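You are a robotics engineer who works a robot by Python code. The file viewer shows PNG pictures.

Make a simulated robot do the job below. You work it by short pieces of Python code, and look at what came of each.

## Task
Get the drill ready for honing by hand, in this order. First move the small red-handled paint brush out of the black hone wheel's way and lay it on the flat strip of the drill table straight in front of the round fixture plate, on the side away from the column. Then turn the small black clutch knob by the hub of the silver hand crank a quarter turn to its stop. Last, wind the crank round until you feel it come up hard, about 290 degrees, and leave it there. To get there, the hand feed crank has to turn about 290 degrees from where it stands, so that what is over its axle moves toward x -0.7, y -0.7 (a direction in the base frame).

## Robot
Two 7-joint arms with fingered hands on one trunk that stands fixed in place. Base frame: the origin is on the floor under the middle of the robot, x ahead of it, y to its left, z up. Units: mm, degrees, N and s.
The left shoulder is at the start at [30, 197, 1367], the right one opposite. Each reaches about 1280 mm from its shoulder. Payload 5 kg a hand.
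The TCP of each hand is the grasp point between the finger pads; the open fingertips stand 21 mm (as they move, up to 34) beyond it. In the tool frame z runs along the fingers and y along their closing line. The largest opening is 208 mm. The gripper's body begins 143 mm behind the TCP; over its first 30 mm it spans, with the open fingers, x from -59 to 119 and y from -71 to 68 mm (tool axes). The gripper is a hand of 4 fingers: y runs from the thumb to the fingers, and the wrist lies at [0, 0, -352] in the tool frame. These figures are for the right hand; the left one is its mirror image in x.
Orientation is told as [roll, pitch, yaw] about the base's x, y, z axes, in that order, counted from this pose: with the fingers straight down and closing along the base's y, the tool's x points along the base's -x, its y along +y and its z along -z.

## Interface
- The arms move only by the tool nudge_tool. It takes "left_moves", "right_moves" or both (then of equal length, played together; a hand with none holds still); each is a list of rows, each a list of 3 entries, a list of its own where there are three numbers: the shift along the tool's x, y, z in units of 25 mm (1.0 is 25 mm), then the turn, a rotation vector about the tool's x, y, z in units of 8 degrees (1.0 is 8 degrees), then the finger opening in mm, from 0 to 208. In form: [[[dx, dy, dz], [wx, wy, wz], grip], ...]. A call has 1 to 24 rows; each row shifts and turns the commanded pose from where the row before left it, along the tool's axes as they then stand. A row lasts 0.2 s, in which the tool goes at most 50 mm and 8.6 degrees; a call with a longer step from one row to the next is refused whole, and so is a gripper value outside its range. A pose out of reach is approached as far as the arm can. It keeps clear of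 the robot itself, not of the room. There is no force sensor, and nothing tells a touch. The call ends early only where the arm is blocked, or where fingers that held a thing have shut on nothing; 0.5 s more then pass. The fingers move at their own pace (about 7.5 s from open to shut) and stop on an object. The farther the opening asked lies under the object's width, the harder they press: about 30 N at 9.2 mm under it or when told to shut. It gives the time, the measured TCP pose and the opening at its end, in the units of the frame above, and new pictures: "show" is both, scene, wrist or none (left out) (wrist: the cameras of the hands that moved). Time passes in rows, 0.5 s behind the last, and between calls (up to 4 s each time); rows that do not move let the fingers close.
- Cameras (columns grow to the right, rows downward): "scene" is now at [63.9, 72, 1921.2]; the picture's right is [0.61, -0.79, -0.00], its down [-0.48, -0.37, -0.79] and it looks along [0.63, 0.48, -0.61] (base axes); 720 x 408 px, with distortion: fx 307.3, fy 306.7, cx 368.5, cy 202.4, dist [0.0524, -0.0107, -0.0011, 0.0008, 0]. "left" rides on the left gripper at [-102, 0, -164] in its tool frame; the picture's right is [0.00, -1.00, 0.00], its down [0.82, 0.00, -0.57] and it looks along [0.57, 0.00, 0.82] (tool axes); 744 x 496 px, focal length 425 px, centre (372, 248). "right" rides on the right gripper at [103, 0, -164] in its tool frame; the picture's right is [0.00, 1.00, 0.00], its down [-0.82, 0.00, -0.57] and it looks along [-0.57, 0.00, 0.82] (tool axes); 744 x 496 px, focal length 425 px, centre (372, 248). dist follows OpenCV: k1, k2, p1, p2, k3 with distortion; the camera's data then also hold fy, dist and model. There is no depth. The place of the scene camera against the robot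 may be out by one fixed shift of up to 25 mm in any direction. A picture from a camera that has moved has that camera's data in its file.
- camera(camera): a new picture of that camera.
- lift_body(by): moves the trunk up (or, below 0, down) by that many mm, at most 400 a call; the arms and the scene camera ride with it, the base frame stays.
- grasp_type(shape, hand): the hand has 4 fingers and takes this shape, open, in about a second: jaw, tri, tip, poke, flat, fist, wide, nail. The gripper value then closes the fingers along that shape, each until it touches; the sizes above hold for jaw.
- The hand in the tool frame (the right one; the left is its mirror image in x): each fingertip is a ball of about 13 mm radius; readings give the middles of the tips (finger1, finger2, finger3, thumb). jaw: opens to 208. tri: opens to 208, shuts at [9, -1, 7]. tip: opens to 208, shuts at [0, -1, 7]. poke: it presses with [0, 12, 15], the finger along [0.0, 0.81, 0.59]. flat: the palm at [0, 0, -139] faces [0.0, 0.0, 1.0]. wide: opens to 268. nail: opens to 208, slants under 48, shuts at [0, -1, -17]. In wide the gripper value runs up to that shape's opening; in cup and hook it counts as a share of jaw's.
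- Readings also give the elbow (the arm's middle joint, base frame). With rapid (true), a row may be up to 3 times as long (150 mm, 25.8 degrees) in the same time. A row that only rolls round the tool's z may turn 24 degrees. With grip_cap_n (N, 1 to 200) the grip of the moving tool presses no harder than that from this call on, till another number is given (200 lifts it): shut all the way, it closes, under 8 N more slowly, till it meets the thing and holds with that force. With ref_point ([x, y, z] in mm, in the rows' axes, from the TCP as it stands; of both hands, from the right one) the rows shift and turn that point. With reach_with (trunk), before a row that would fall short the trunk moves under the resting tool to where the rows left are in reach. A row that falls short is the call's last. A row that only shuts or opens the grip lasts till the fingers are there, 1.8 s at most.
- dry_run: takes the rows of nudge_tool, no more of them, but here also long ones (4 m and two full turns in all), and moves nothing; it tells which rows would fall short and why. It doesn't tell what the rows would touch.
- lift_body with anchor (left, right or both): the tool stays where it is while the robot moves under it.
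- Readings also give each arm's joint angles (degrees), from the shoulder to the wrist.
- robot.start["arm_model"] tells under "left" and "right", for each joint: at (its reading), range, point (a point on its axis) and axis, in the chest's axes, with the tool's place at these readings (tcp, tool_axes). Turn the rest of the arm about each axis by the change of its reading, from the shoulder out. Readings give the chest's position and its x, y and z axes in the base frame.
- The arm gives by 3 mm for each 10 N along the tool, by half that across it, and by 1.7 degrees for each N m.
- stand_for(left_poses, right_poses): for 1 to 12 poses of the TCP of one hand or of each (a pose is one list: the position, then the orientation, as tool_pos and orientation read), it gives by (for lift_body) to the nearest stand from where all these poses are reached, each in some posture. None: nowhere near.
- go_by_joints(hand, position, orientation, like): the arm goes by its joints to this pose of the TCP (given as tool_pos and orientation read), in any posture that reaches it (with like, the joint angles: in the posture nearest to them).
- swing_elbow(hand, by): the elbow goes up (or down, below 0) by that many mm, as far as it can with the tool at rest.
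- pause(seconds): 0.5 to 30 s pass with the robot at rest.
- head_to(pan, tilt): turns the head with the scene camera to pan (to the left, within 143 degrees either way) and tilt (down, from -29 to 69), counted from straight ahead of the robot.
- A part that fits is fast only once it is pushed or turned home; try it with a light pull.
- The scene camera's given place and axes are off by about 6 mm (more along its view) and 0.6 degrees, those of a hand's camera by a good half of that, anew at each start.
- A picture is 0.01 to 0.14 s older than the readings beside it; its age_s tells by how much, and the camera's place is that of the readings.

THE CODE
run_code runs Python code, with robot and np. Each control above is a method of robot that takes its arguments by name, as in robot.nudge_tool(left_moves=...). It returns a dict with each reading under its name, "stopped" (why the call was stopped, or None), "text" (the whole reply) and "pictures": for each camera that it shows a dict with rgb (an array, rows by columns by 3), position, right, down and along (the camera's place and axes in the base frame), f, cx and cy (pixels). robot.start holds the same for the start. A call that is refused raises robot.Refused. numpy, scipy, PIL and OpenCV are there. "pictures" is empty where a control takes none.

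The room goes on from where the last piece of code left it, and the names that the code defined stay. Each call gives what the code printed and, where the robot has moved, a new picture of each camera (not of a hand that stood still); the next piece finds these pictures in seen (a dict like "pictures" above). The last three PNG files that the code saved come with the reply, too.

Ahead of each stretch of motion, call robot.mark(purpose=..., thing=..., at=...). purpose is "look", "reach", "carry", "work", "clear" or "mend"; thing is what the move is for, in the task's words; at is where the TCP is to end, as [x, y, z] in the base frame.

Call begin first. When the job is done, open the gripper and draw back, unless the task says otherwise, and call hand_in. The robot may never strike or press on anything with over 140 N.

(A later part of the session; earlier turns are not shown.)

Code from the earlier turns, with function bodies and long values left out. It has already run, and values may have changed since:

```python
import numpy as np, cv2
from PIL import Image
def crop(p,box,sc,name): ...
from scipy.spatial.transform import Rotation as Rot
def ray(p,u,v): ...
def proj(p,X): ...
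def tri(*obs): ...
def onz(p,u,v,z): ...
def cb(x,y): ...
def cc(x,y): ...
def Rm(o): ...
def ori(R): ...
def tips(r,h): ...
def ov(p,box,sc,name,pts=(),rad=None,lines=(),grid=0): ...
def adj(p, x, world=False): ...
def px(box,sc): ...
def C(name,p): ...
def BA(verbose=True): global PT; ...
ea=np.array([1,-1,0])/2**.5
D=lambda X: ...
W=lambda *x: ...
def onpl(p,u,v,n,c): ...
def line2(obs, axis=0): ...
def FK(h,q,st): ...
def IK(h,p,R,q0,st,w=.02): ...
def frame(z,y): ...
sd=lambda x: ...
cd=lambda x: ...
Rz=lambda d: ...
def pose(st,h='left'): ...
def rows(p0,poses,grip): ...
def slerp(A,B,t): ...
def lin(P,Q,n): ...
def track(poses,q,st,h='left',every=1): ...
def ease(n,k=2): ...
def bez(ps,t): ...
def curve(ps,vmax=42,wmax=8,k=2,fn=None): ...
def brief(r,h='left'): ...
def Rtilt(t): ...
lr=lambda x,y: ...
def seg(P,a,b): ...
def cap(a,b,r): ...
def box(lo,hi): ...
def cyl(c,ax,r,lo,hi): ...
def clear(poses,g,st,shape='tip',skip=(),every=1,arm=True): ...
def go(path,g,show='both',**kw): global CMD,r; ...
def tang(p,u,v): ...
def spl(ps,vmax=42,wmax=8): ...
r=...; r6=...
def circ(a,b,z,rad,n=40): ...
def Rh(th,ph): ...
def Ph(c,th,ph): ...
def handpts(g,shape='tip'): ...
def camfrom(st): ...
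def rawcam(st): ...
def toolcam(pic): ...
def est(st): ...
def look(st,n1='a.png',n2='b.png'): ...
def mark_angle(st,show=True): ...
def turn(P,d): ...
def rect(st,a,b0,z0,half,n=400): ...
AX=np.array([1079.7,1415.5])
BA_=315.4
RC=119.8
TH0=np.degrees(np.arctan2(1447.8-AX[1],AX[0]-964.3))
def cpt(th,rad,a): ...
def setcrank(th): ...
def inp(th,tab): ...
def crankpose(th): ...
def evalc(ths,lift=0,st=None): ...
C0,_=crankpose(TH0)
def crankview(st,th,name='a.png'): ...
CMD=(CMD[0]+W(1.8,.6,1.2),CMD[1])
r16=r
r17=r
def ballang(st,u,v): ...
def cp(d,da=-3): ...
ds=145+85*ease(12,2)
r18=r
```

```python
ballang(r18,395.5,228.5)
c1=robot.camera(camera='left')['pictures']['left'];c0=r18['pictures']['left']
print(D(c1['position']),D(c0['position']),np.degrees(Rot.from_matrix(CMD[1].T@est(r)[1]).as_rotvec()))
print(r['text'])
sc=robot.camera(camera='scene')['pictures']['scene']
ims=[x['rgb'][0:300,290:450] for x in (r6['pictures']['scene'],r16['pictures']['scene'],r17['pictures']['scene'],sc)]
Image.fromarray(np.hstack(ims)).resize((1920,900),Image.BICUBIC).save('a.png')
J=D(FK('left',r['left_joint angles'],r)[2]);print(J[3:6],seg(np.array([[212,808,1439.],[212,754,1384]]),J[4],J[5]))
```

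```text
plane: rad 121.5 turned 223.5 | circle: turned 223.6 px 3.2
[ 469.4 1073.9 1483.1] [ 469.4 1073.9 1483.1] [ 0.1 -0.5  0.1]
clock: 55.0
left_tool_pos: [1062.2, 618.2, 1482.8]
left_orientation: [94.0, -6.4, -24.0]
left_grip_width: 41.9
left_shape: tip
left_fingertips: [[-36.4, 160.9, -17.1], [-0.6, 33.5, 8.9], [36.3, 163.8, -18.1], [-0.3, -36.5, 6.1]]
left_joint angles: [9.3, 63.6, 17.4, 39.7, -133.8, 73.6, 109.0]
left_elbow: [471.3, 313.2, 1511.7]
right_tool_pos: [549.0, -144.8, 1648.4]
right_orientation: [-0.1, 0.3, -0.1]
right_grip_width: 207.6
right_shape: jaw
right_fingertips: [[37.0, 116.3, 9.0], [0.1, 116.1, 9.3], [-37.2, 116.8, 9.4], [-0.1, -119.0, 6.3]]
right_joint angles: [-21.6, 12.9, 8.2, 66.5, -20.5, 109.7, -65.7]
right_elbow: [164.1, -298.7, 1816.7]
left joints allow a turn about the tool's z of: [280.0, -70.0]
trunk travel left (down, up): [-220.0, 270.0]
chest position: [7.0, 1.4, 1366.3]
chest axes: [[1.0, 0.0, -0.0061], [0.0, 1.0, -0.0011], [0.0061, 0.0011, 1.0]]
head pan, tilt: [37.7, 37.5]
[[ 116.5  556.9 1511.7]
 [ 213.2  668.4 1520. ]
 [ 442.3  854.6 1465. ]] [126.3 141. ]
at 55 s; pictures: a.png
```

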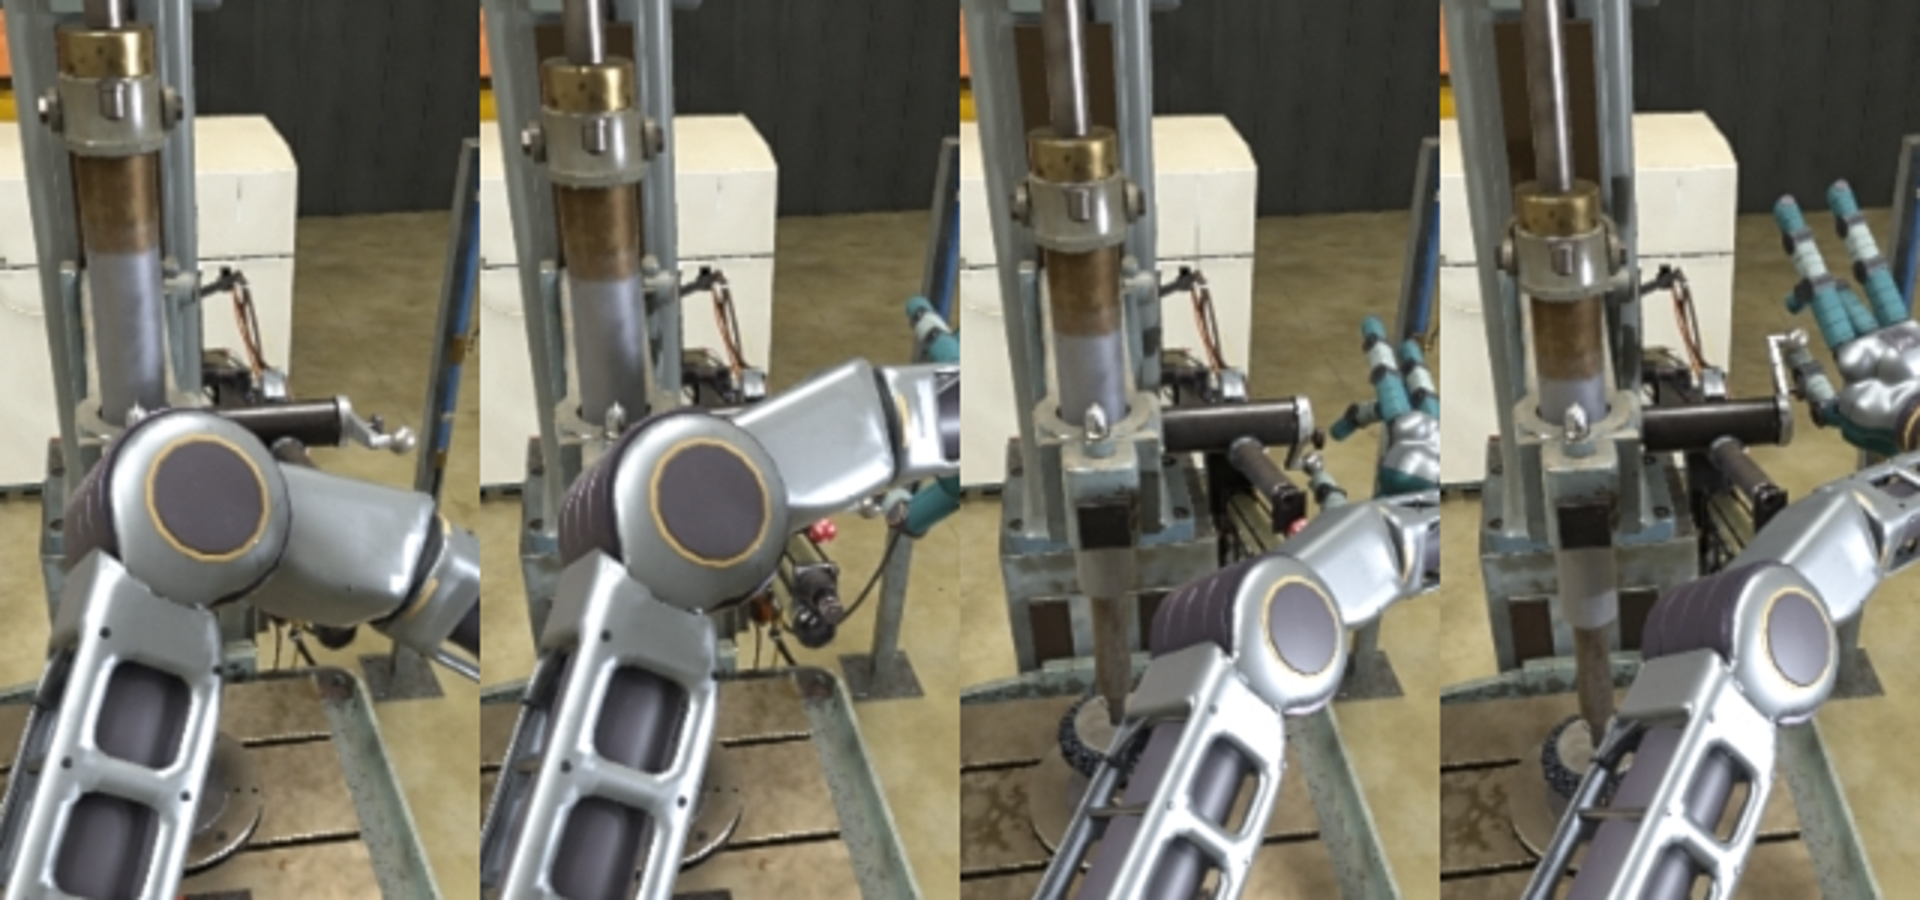

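```python
ds=230+54*ease(9,2)
go([cp(d) for d in ds],43);r19=r
crankview(r,TH0-278)
```

```text
stopped None t 57.2 tcp(abz) [ 309.6 1095.8 1549.3] z [-0.455  0.817  0.354] y [-0.121 -0.45   0.885] grip 42.7
 tips [[-36.4, 160.9, -17.1], [-0.6, 33.5, 8.9], [36.3, 163.8, -18.1], [0.0, -36.2, 5.9]] q [4.6, 61.2, 8.8, 50.4, -141.0, 91.5, 129.0] elbow [ 126.3  536.8 1538.4] chest [8.0, 1.6, 1366.0]
thumb a,rad,ang 311.7 109.9 109.6 tcp err [-1.3  4.6 -3.9]
at 57 s; pictures: scene, left, a.png
```

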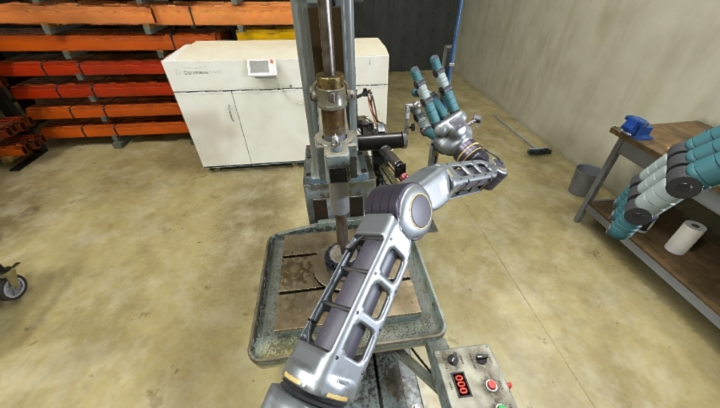

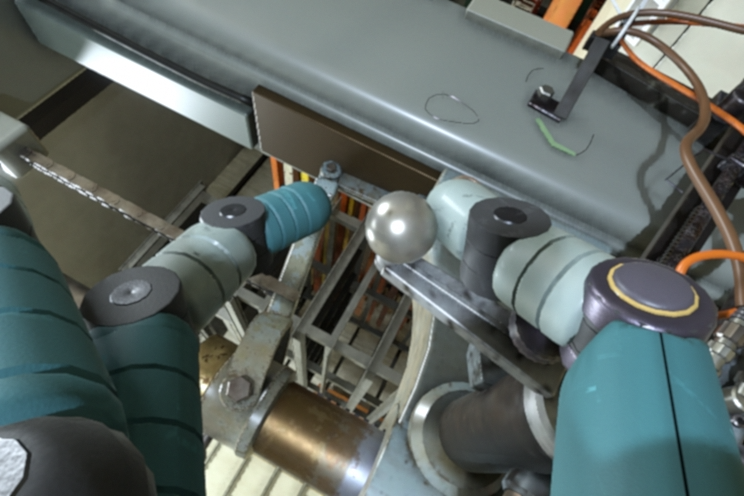

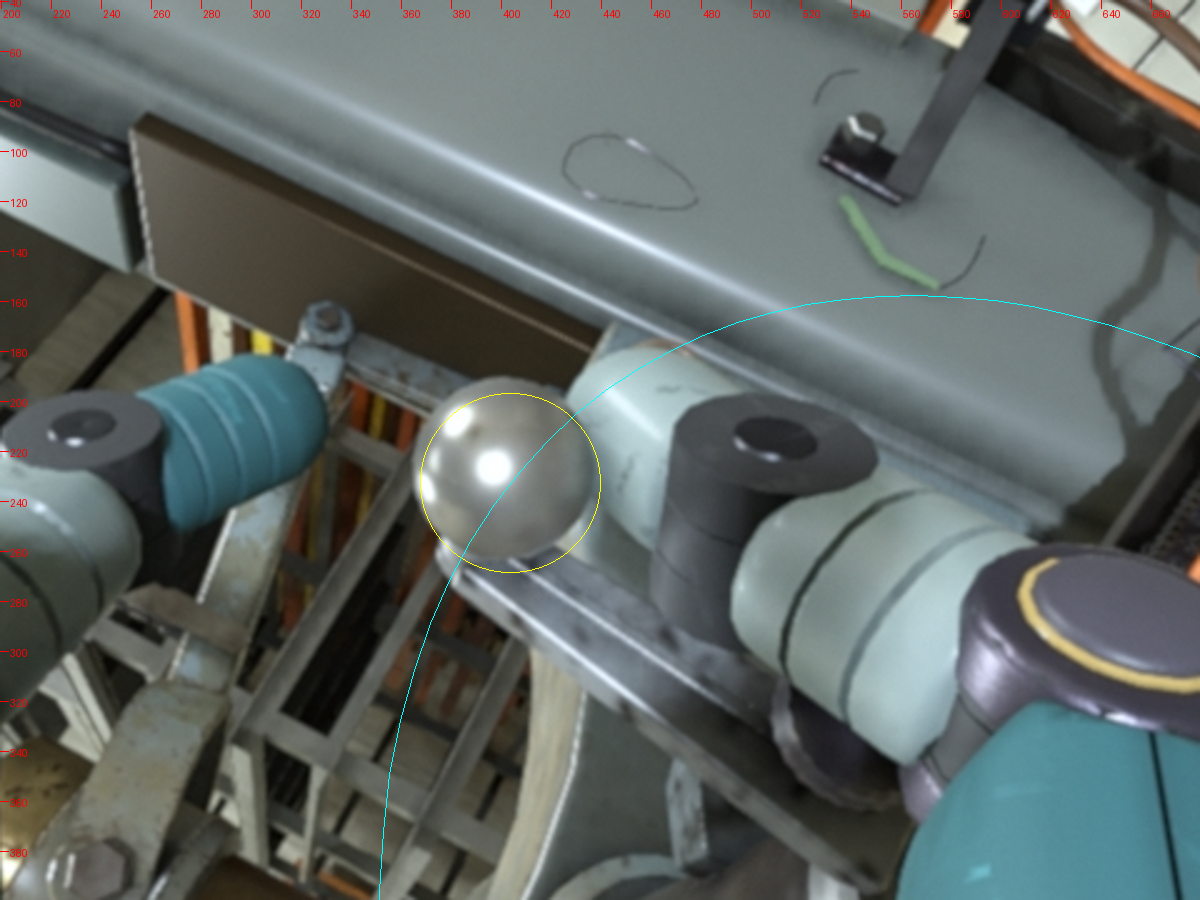

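```python
ballang(r19,401,226)
go([cp(d,da) for d,da in ((287,-2),(291,-1),(294,-.5),(296,-.5),(297,-.5))],43);r20=r
crankview(r,TH0-290)
```

```text
plane: rad 122.6 turned 277.0 | circle: turned 277.2 px 6.3
stopped None t 58.7 tcp(abz) [ 311.3 1069.9 1546.8] z [-0.466  0.778  0.421] y [-0.123 -0.528  0.84 ] grip 44.3
 tips [[-36.4, 160.9, -17.1], [-0.6, 33.5, 8.9], [36.3, 163.8, -18.1], [-0.1, -40.2, 5.8]] q [2.3, 61.6, 3.3, 52.8, -139.9, 95.5, 134.8] elbow [ 137.5  528.3 1540.4] chest [9.9, 2.5, 1365.6]
thumb a,rad,ang 313.7 101.7 99.8 tcp err [-2.4  7.6 -7. ]
at 59 s; pictures: scene, left, a.png
```

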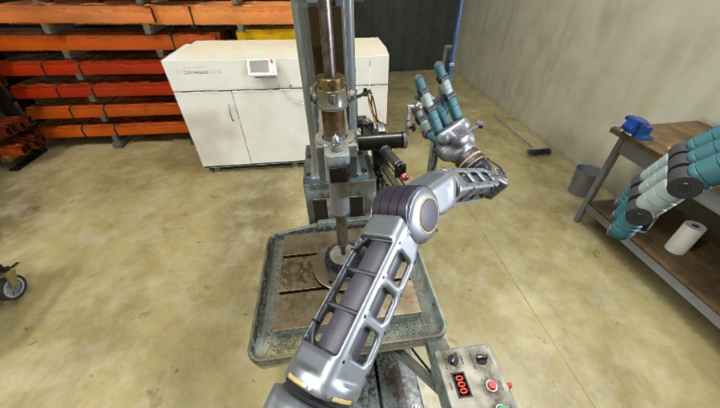

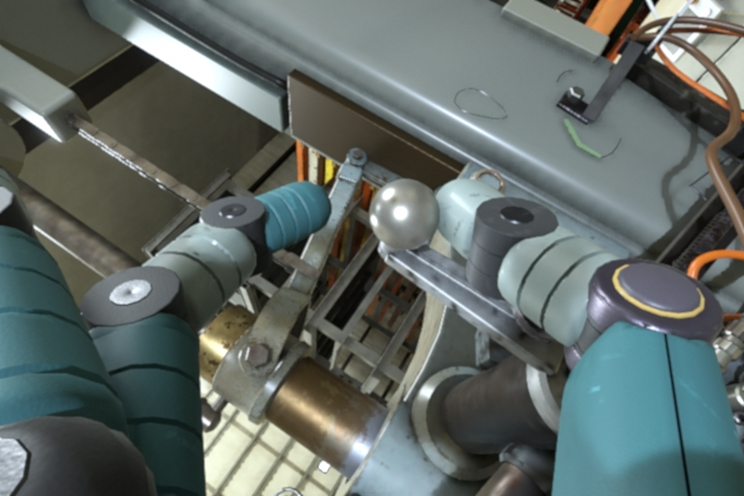

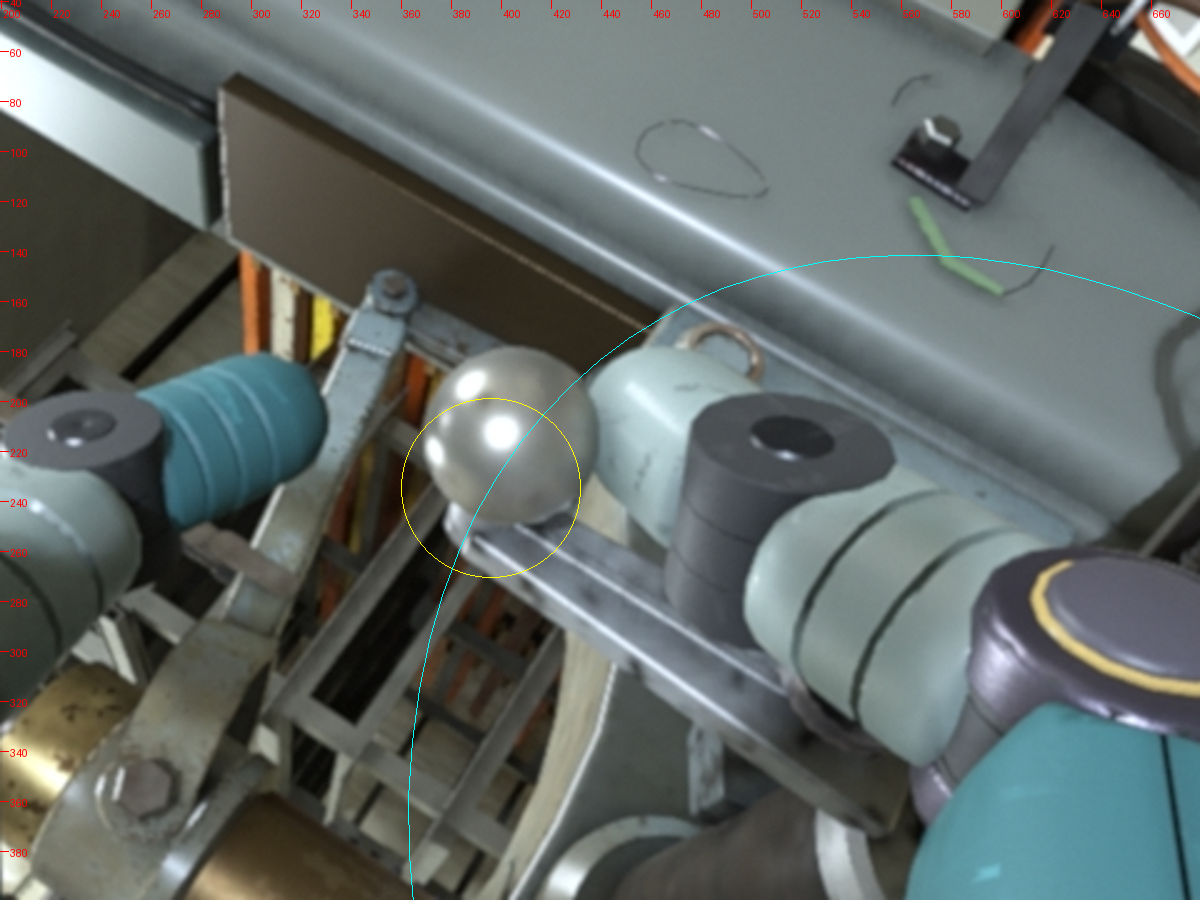

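```python
ballang(r20,404,214)
def fitball(st,u,v):
    from scipy.ndimage import map_coordinates,gaussian_filter
    im=st['pictures']['left']['rgb'].astype(float)
    gx=np.stack([gaussian_filter(im[...,k],1,order=(0,1)) for k in range(3)]);gy=np.stack([gaussian_filter(im[...,k],1,order=(1,0)) for k in range(3)])
    t=np.linspace(0,2*np.pi,90,endpoint=False);best=(0,)
    for du in np.arange(-4,4.1,.5):
        for dv in np.arange(-4,4.1,.5):
            for rad in np.arange(33,39.6,.5):
                X=[v+dv+rad*np.sin(t),u+du+rad*np.cos(t)]
                sc=np.minimum(sum(np.abs(map_coordinates(gx[k],X,order=1)*np.cos(t)+map_coordinates(gy[k],X,order=1)*np.sin(t)) for k in range(3)),40).mean()
                if sc>best[0]:best=(sc,u+du,v+dv,rad)
    print(best);ballang(st,best[1],best[2])
fitball(r20,404,214)
p0=CMD
go([(p0[0]+W(2,0,11)*t,p0[1]) for t in (.25,.55,.85,1,1)],43);r21=r
crankview(r,TH0-285)
```

```text
plane: rad 121.9 turned 284.5 | circle: turned 284.6 px 4.6
(np.float64(35.12814782023035), np.float64(405.0), np.float64(214.0), np.float64(35.5))
plane: rad 121.5 turned 284.4 | circle: turned 284.5 px 3.8
stopped None t 60.2 tcp(abz) [ 311.3 1072.  1549.1] z [-0.468  0.785  0.406] y [-0.118 -0.511  0.851] grip 44.2
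 tips [[-36.4, 160.9, -17.1], [-0.6, 33.5, 8.9], [36.3, 163.8, -18.1], [0.4, -41.3, 6.2]] q [1.9, 61.0, 3.3, 53.2, -139.1, 95.2, 133.6] elbow [ 136.8  528.3 1545.9] chest [8.6, 4.3, 1366.1]
thumb a,rad,ang 313.8 101.9 99.8 tcp err [ -3.6   7.8 -16.3]
at 60 s; pictures: scene, a.png
```

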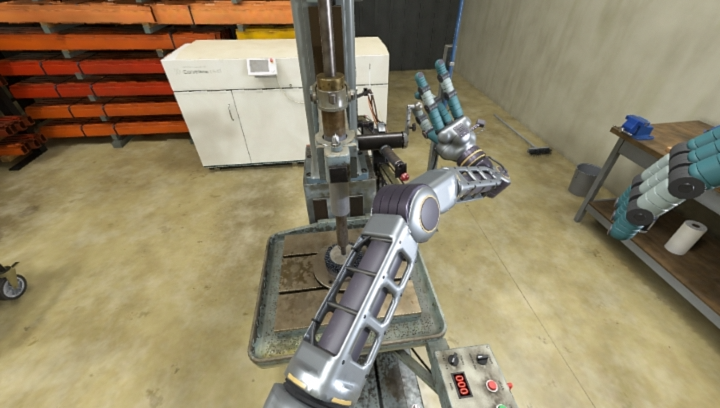

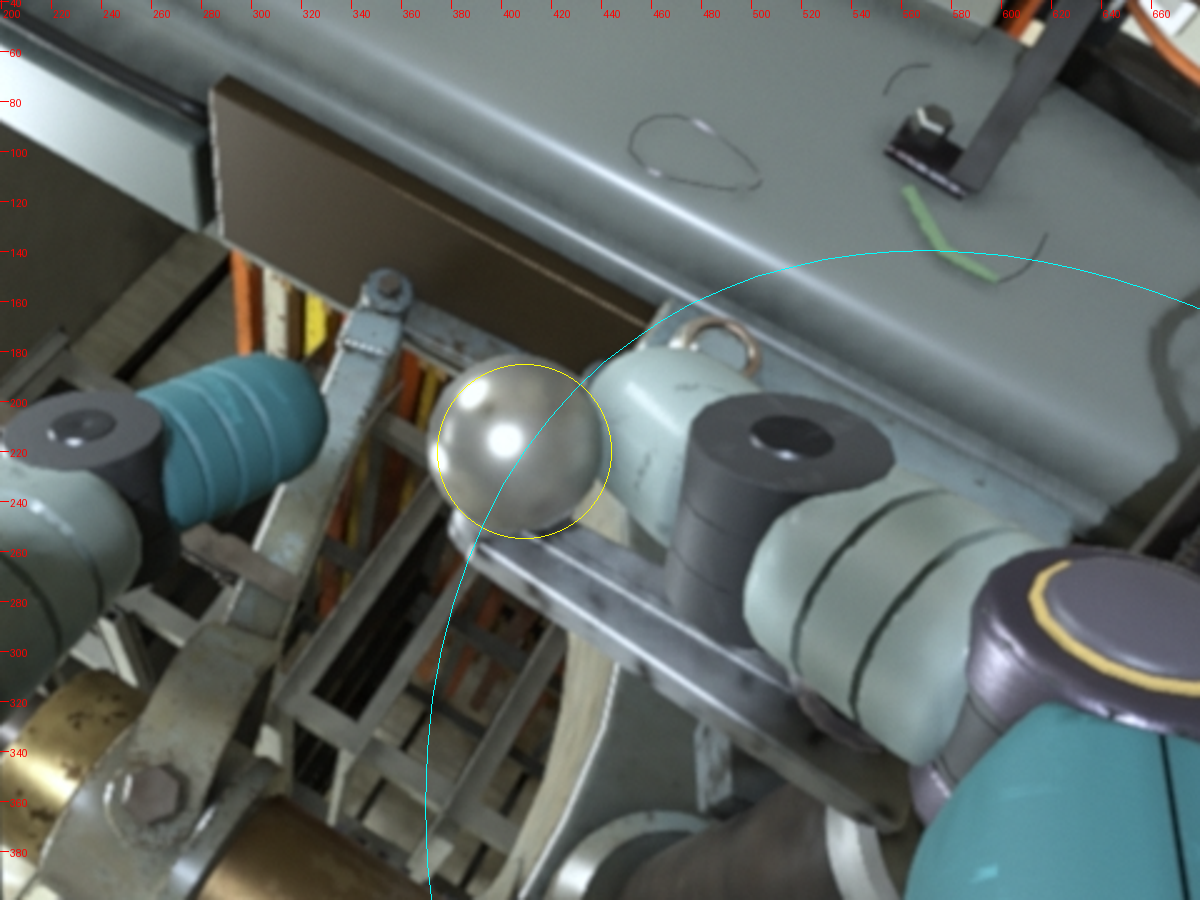

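```python
fitball(r21,406,216)
p0=CMD
go([(p0[0]+W(*d),p0[1]) for d in ((0,3,-6),(0,8,-8),(0,12,-6),(0,14,-3),(0,14,-3))],43);r22=r
crankview(r,TH0-285)
```

```text
(np.float64(34.70199820750913), np.float64(405.5), np.float64(217.0), np.float64(35.5))
plane: rad 122.0 turned 284.8 | circle: turned 284.9 px 4.9
stopped None t 61.7 tcp(abz) [ 315.6 1084.2 1552.7] z [-0.466  0.78   0.417] y [-0.123 -0.524  0.843] grip 40.3
 tips [[-36.4, 160.9, -17.1], [-0.6, 33.5, 8.9], [36.3, 163.8, -18.1], [0.3, -31.9, 5.1]] q [2.2, 63.0, 2.9, 48.7, -139.6, 93.1, 133.3] elbow [ 144.1  525.2 1530.3] chest [9.0, 3.1, 1365.8]
thumb a,rad,ang 316.9 114.7 102.3 tcp err [-0.3  6.1 -9.6]
at 62 s; pictures: scene, left, a.png
```

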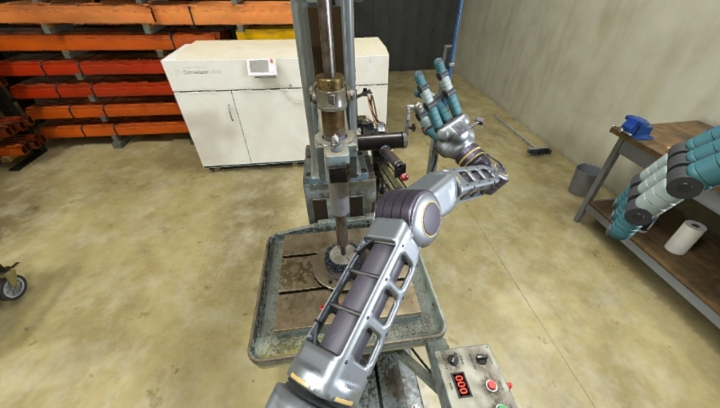

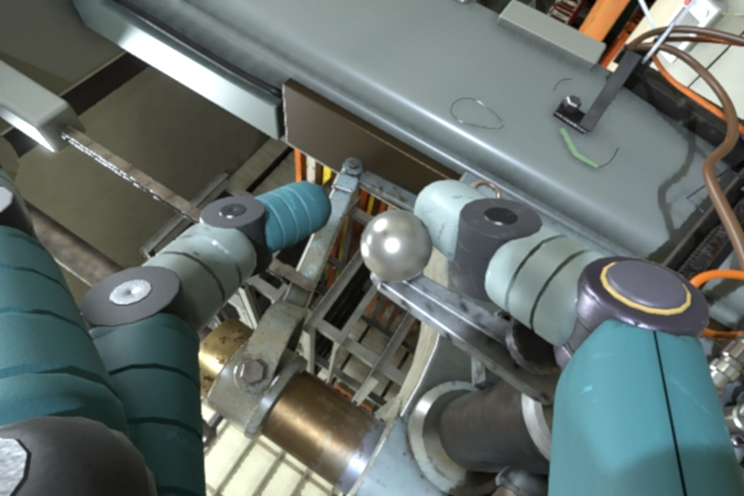

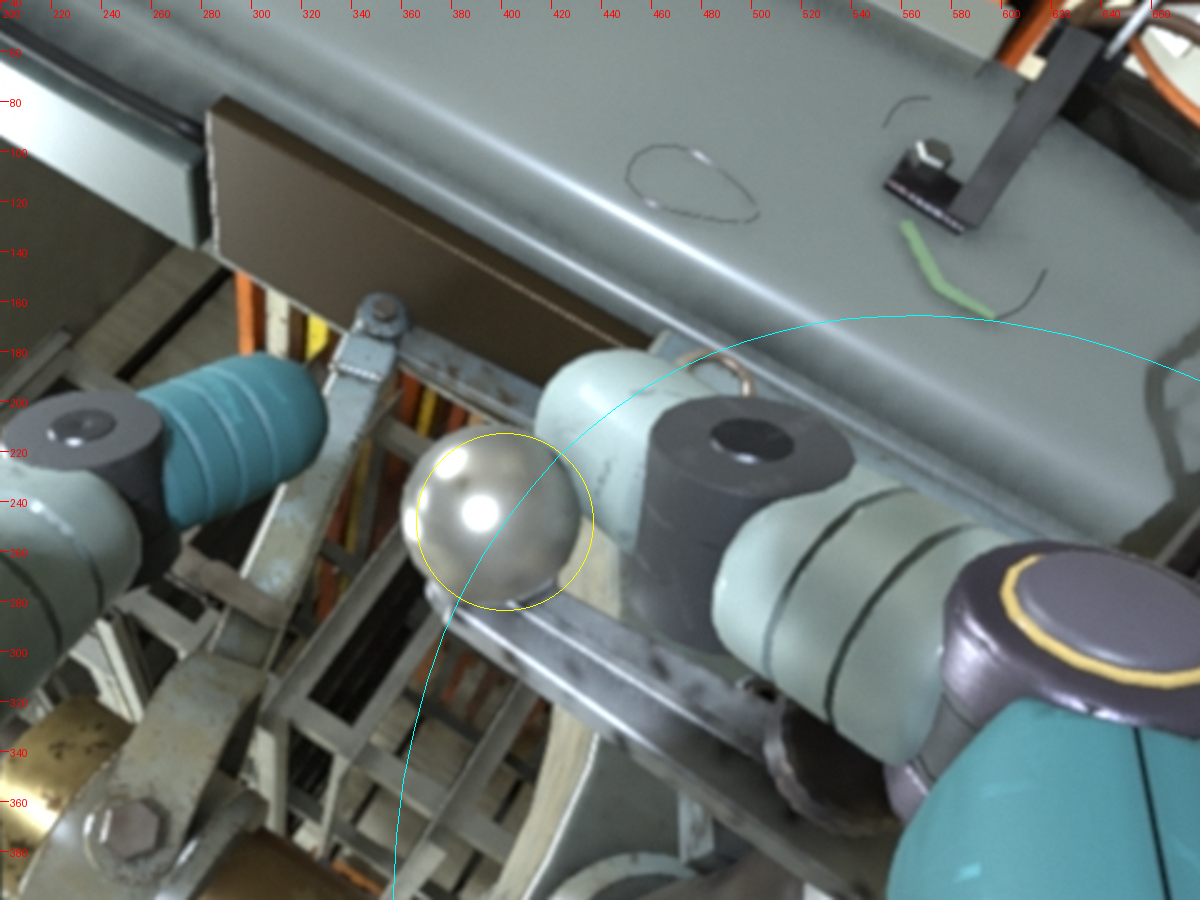

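```python
fitball(r22,396,245)
p0=CMD
go([(p0[0]+W(0,-10,-5)*t,p0[1]) for t in (.25,.55,.85,1,1)],43,show='both');r23=r
crankview(r,TH0-285)
```

```text
(np.float64(33.7453385706173), np.float64(396.5), np.float64(245.5), np.float64(36.0))
plane: rad 122.3 turned 285.1 | circle: turned 285.1 px 5.6
stopped None t 63.2 tcp(abz) [ 313.5 1077.1 1553.9] z [-0.464  0.776  0.427] y [-0.127 -0.536  0.835] grip 42.2
 tips [[-36.4, 160.9, -17.1], [-0.6, 33.5, 8.9], [36.3, 163.8, -18.1], [0.3, -38.0, 6.6]] q [2.0, 62.4, 2.7, 50.4, -139.9, 94.3, 134.6] elbow [ 143.4  528.2 1534.9] chest [9.1, 2.9, 1365.9]
thumb a,rad,ang 315.9 111.4 101.6 tcp err [-1.5  9.1 -3.4]
at 63 s; pictures: scene, left, a.png
```

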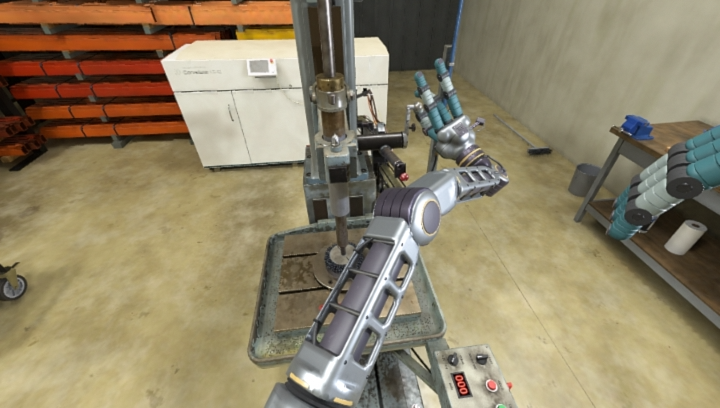

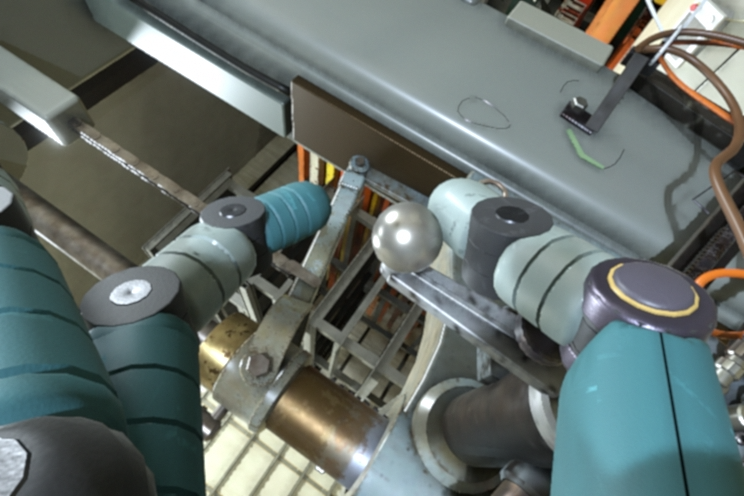

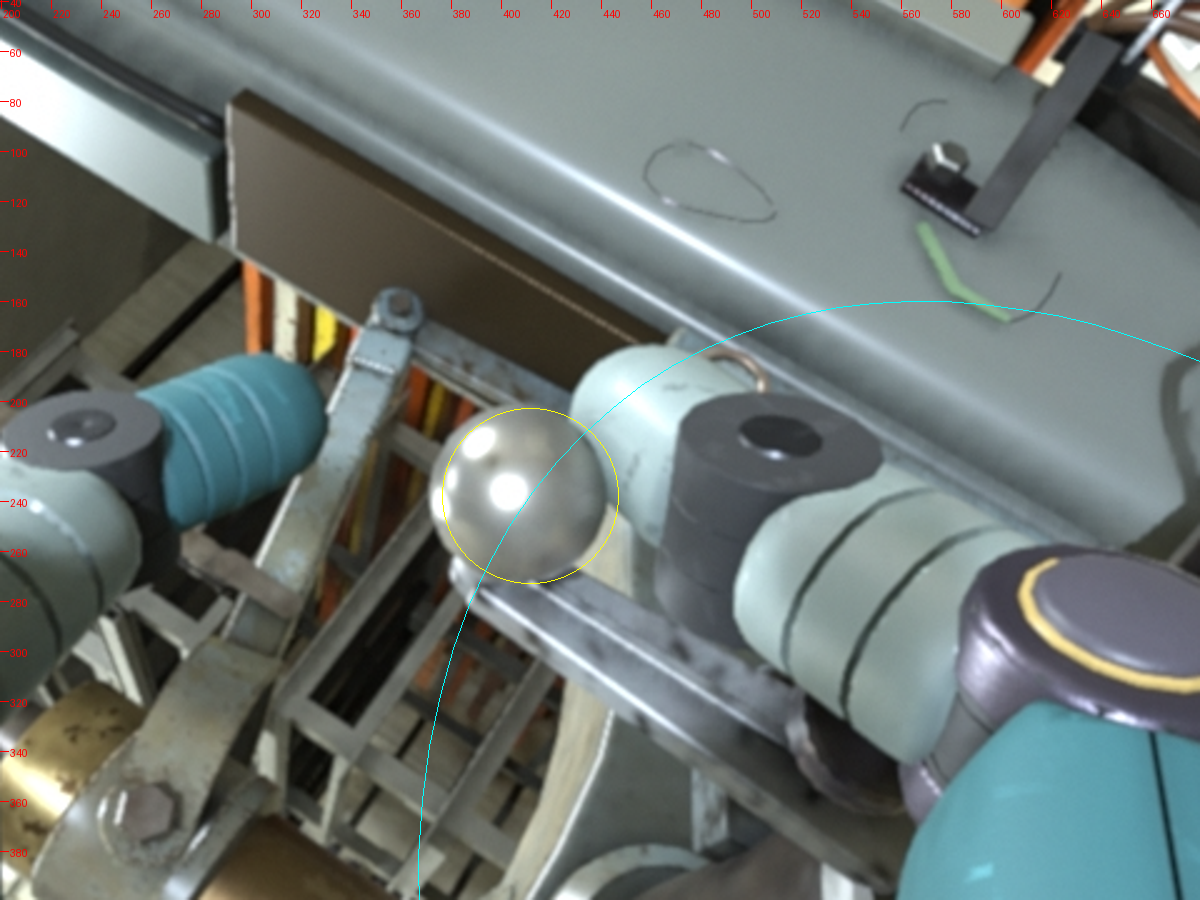

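```python
fitball(r23,407,236)
p0=CMD
go([(p0[0]+W(0,-7,0)*t,p0[1]) for t in (.35,.7,1,1)],43,show='both');r24=r
crankview(r,TH0-285)
fitball(r24,409,233)
```

```text
(np.float64(33.845861991703096), np.float64(407.0), np.float64(236.5), np.float64(36.0))
plane: rad 121.8 turned 285.4 | circle: turned 285.4 px 4.5
stopped None t 64.5 tcp(abz) [ 313.5 1072.  1550. ] z [-0.464  0.779  0.422] y [-0.126 -0.53   0.839] grip 44.8
 tips [[-36.4, 160.9, -17.1], [-0.6, 33.5, 8.9], [36.3, 163.8, -18.1], [0.0, -38.9, 5.7]] q [1.8, 61.5, 2.7, 52.7, -139.5, 95.4, 135.1] elbow [ 139.9  525.9 1541.1] chest [10.4, 3.3, 1366.0]
thumb a,rad,ang 316.1 105.6 99.1 tcp err [-1.9 10.9 -7.1]
(np.float64(22.9352985864173), np.float64(405.0), np.float64(229.0), np.float64(34.5))
plane: rad 120.9 turned 286.7 | circle: turned 286.8 px 2.3
at 64 s; pictures: scene, left, a.png
```

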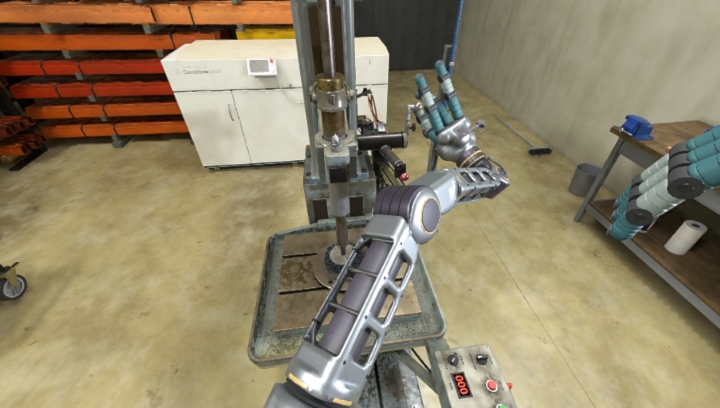

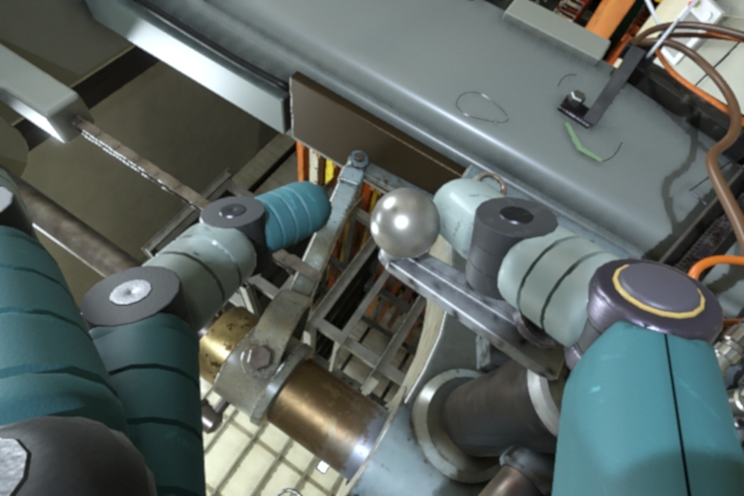

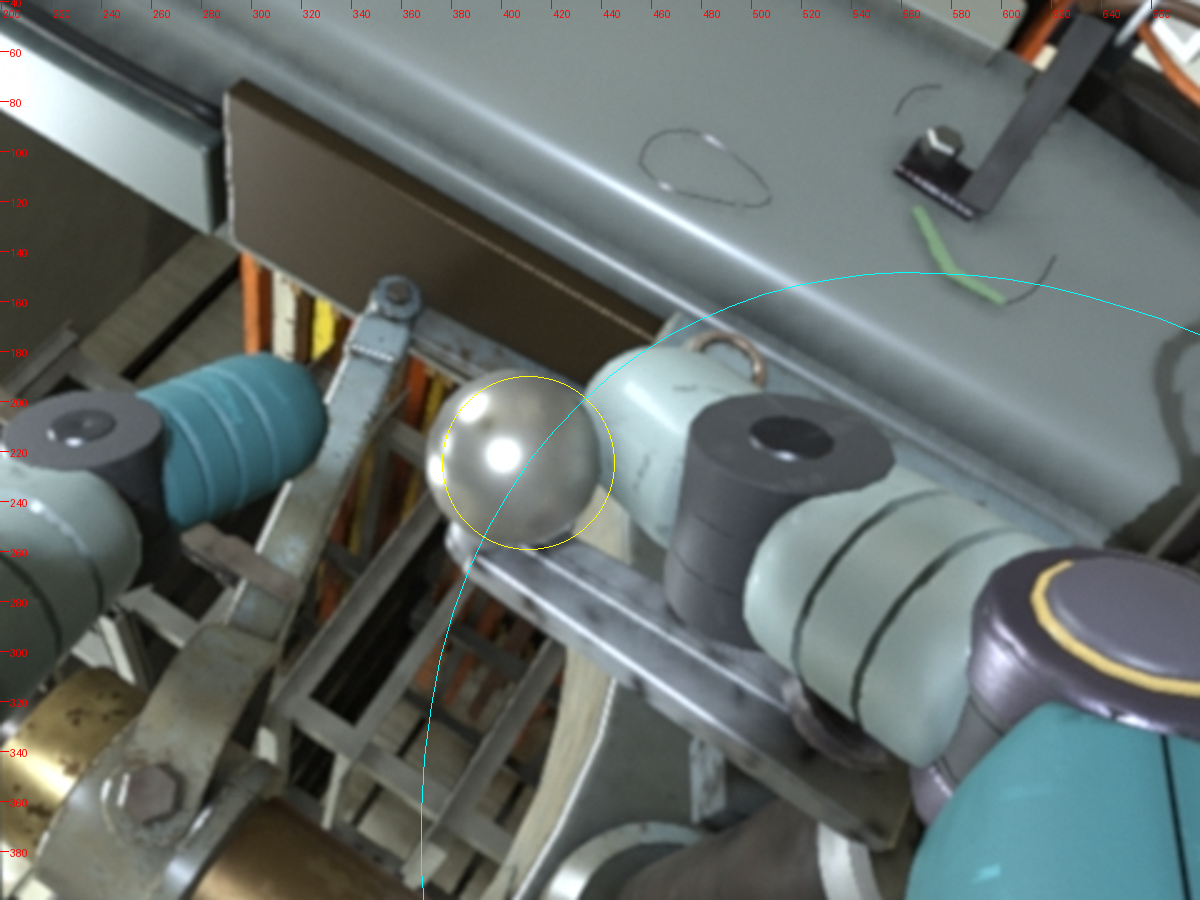

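```python
fitball(r24,405,222.5)
setcrank(TH0-285.4)
p0=CMD
path=[(p0[0]+W(*d),p0[1]) for d in ((0,5,-2),(1,13,-3),(3,20,-2),(6,24,0))]
clear(path[2:],[52,62],r)
robot.mark(purpose='clear',thing='silver hand crank',at=list(path[-1][0]))
go(path,62);r25=r
crankview(r,TH0-285)
```

```text
(np.float64(32.55181671611774), np.float64(405.5), np.float64(222.5), np.float64(35.5))
plane: rad 122.4 turned 285.3 | circle: turned 285.4 px 5.6
0 [ 318.8 1080.5 1555. ] q [   2.   64.    3.   47. -139.   93.  133.] 0 [(-1, 'ball', (0, -41, 6)), (15, 'stem', (0, -41, 6))]
1 [ 321.8 1084.5 1557. ] q [   2.   65.    3.   45. -139.   92.  132.] 0 [(7, 'ball', (0, -46, 6)), (19, 'knob', (0, -69, -36))]
stopped None t 65.8 tcp(abz) [ 321.6 1084.4 1557.4] z [-0.47   0.777  0.419] y [-0.125 -0.528  0.84 ] grip 58.5
 tips [[-36.4, 160.9, -17.1], [0.4, 44.8, 9.0], [36.3, 163.8, -18.1], [-0.4, -37.5, 3.7]] q [1.8, 65.1, 2.4, 44.6, -139.2, 91.9, 132.0] elbow [ 154.5  526.9 1514.2] chest [6.6, -0.5, 1365.6]
thumb a,rad,ang 325.3 114.4 103.7 tcp err [ 0.2 -0.5 -0.6]
at 66 s; pictures: scene, left, a.png
```

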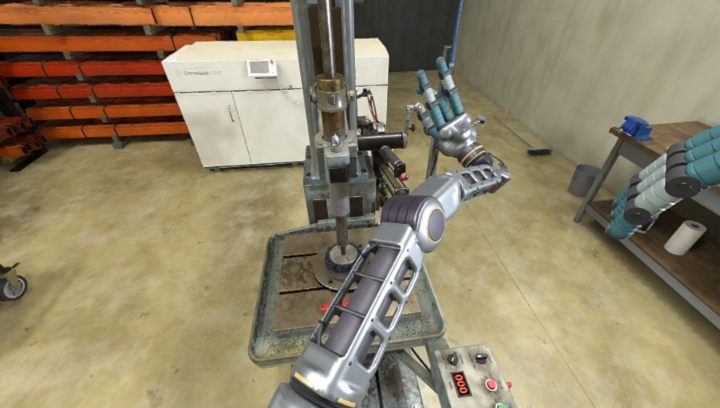

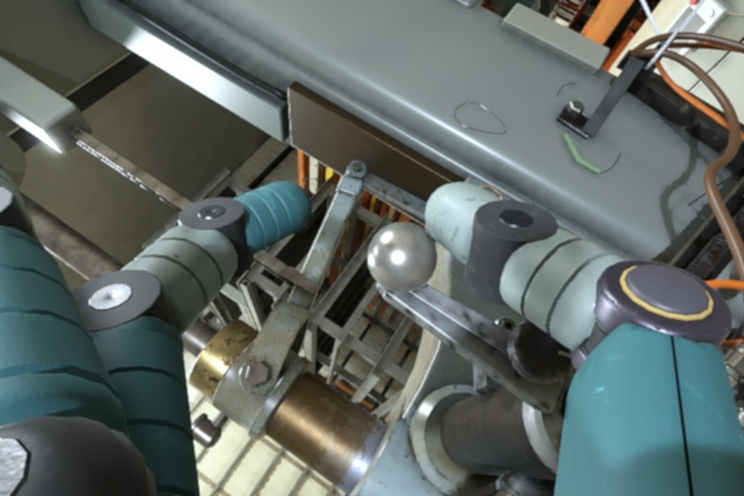

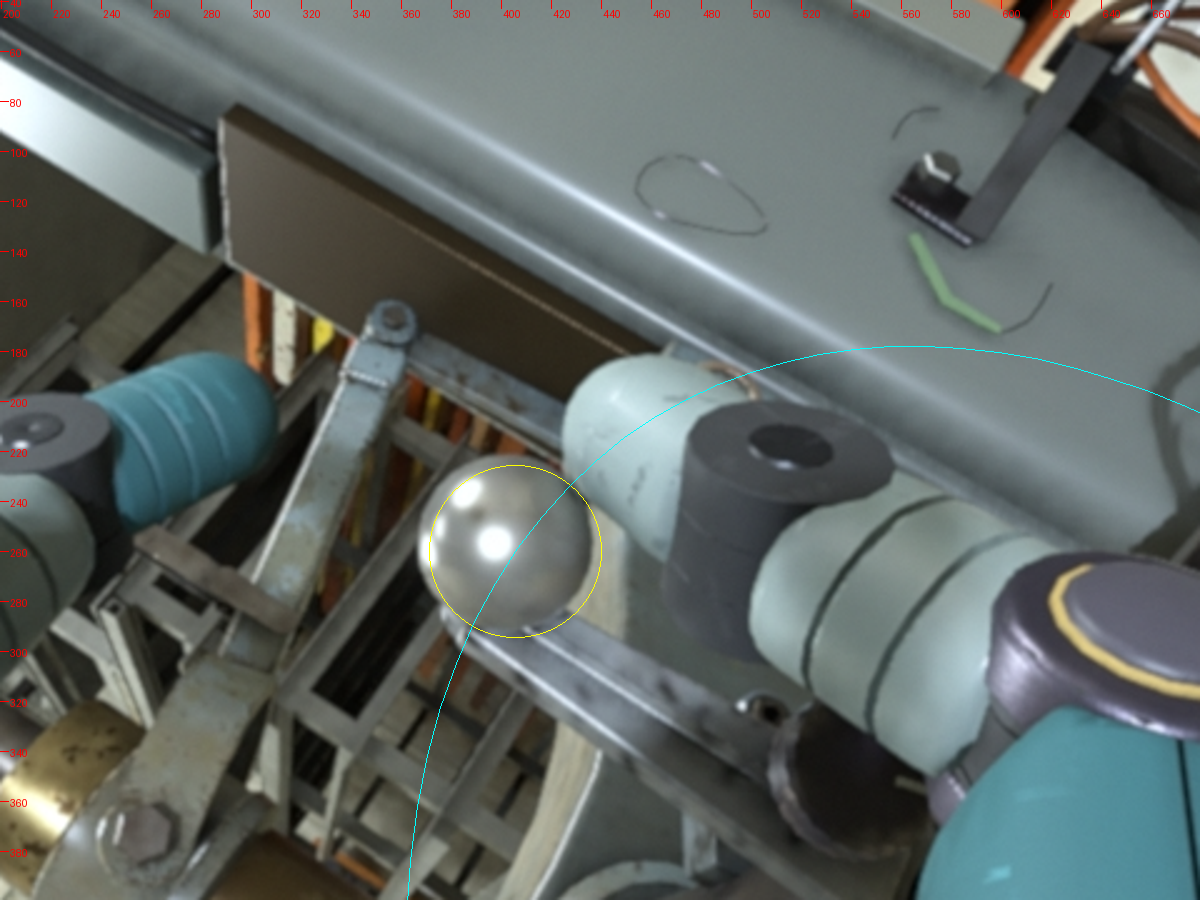

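```python
fitball(r25,401.5,256)
p0=CMD
END=(W(440,930,1500),Rh(-5,14))
wp=[p0,(p0[0]+W(32,0,0),slerp(p0[1],END[1],.08)),(p0[0]+W(72,-25,-8),slerp(p0[1],END[1],.35)),END]
path=spl(wp,32,6)
clear(path,np.minimum(60+5*np.arange(len(path)),120),r)
robot.mark(purpose='clear',thing='silver hand crank',at=list(END[0]))
go(path,130);r26=r
A=camfrom(r)
ov(A,(200,100,620,420),3,'a.png',[W(cpt(TH0-285,RC,BA_))],15.7,grid=20)
K=cpt(TH0+2.5-285,44,311)
Image.fromarray(np.hstack([rect(r26,*K,25),rect(r25,*K,25),rect(r18,*cpt(TH0+2.5-223.6,44,311),25)])).save('b.png')
ov(r['pictures']['scene'],(250,180,460,370),5,'c.png')
```

```text
(np.float64(33.12566745463415), np.float64(401.5), np.float64(256.0), np.float64(35.0))
plane: rad 122.4 turned 284.7 | circle: turned 284.8 px 5.8
0 [ 331.3 1085.4 1557.3] q [   2.   67.    2.   41. -139.   90.  130.] 0 [(10, 'ball', (0, -45, 6)), (27, 'knob', (0, -64, -28))]
1 [ 350.4 1085.1 1557.2] q [   1.   69.    3.   38. -139.   88.  128.] 0 [(22, 'ball', (0, -47, 6)), (43, 'knob', (0, -62, -20))]
2 [ 376.5 1074.5 1553.9] q [  -1.   67.    4.   40. -137.   88.  125.] 0 [(41, 'ball', (0, -50, 6)), (63, 'knob', (0, -57, -7))]
3 [ 397.2 1055.8 1547.8] q [  -2.   64.    5.   48. -136.   88.  123.] 0 [(60, 'ball', (0, -52, 6)), (77, 'knob', (0, -52, 6))]
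4 [ 412.9 1033.3 1539.8] q [  -3.   60.    7.   54. -134.   89.  121.] 0 [(82, 'ball', (0, -55, 6)), (91, 'knob', (0, -55, 6))]
5 [ 424.  1008.6 1530.6] q [  -4.   58.    8.   61. -132.   90.  120.] 0 [(104, 'ball', (0, -57, 6)), (106, 'knob', (0, -57, 6))]
6 [ 431.3  982.7 1520.7] q [  -5.   55.    9.   66. -130.   91.  120.] 0 [(112, 'rfing', 'arm'), (123, 'knob', (0, -60, 6))]
7 [ 436.2  956.4 1510.4] q [  -5.   53.   10.   71. -128.   92.  119.] 0 [(95, 'rfing', 'arm'), (143, 'knob', (0, -62, 6))]
8 [ 438.8  938.8 1503.5] q [  -6.   51.   11.   75. -127.   92.  119.] 0 [(85, 'rfing', 'arm'), (157, 'knob', (0, -65, 6))]
9 [ 440.  930. 1500.] q [  -6.   51.   12.   76. -126.   92.  118.] 0 [(81, 'rfing', 'arm'), (165, 'knob', (0, -67, 6))]
stopped None t 68.3 tcp(abz) [ 439.5  929.1 1498.8] z [-0.234  0.968  0.087] y [ 0.002 -0.089  0.996] grip 127.0
 tips [[-37.3, 162.2, -16.8], [0.0, 78.0, 7.9], [36.3, 163.8, -18.1], [-0.9, -80.1, 6.0]] q [-6.0, 50.0, 12.2, 77.5, -126.9, 93.0, 118.4] elbow [ 124.4  470.7 1645.1] chest [5.6, -1.2, 1364.8]
at 68 s; pictures: scene, left, a.png, b.png, c.png
```

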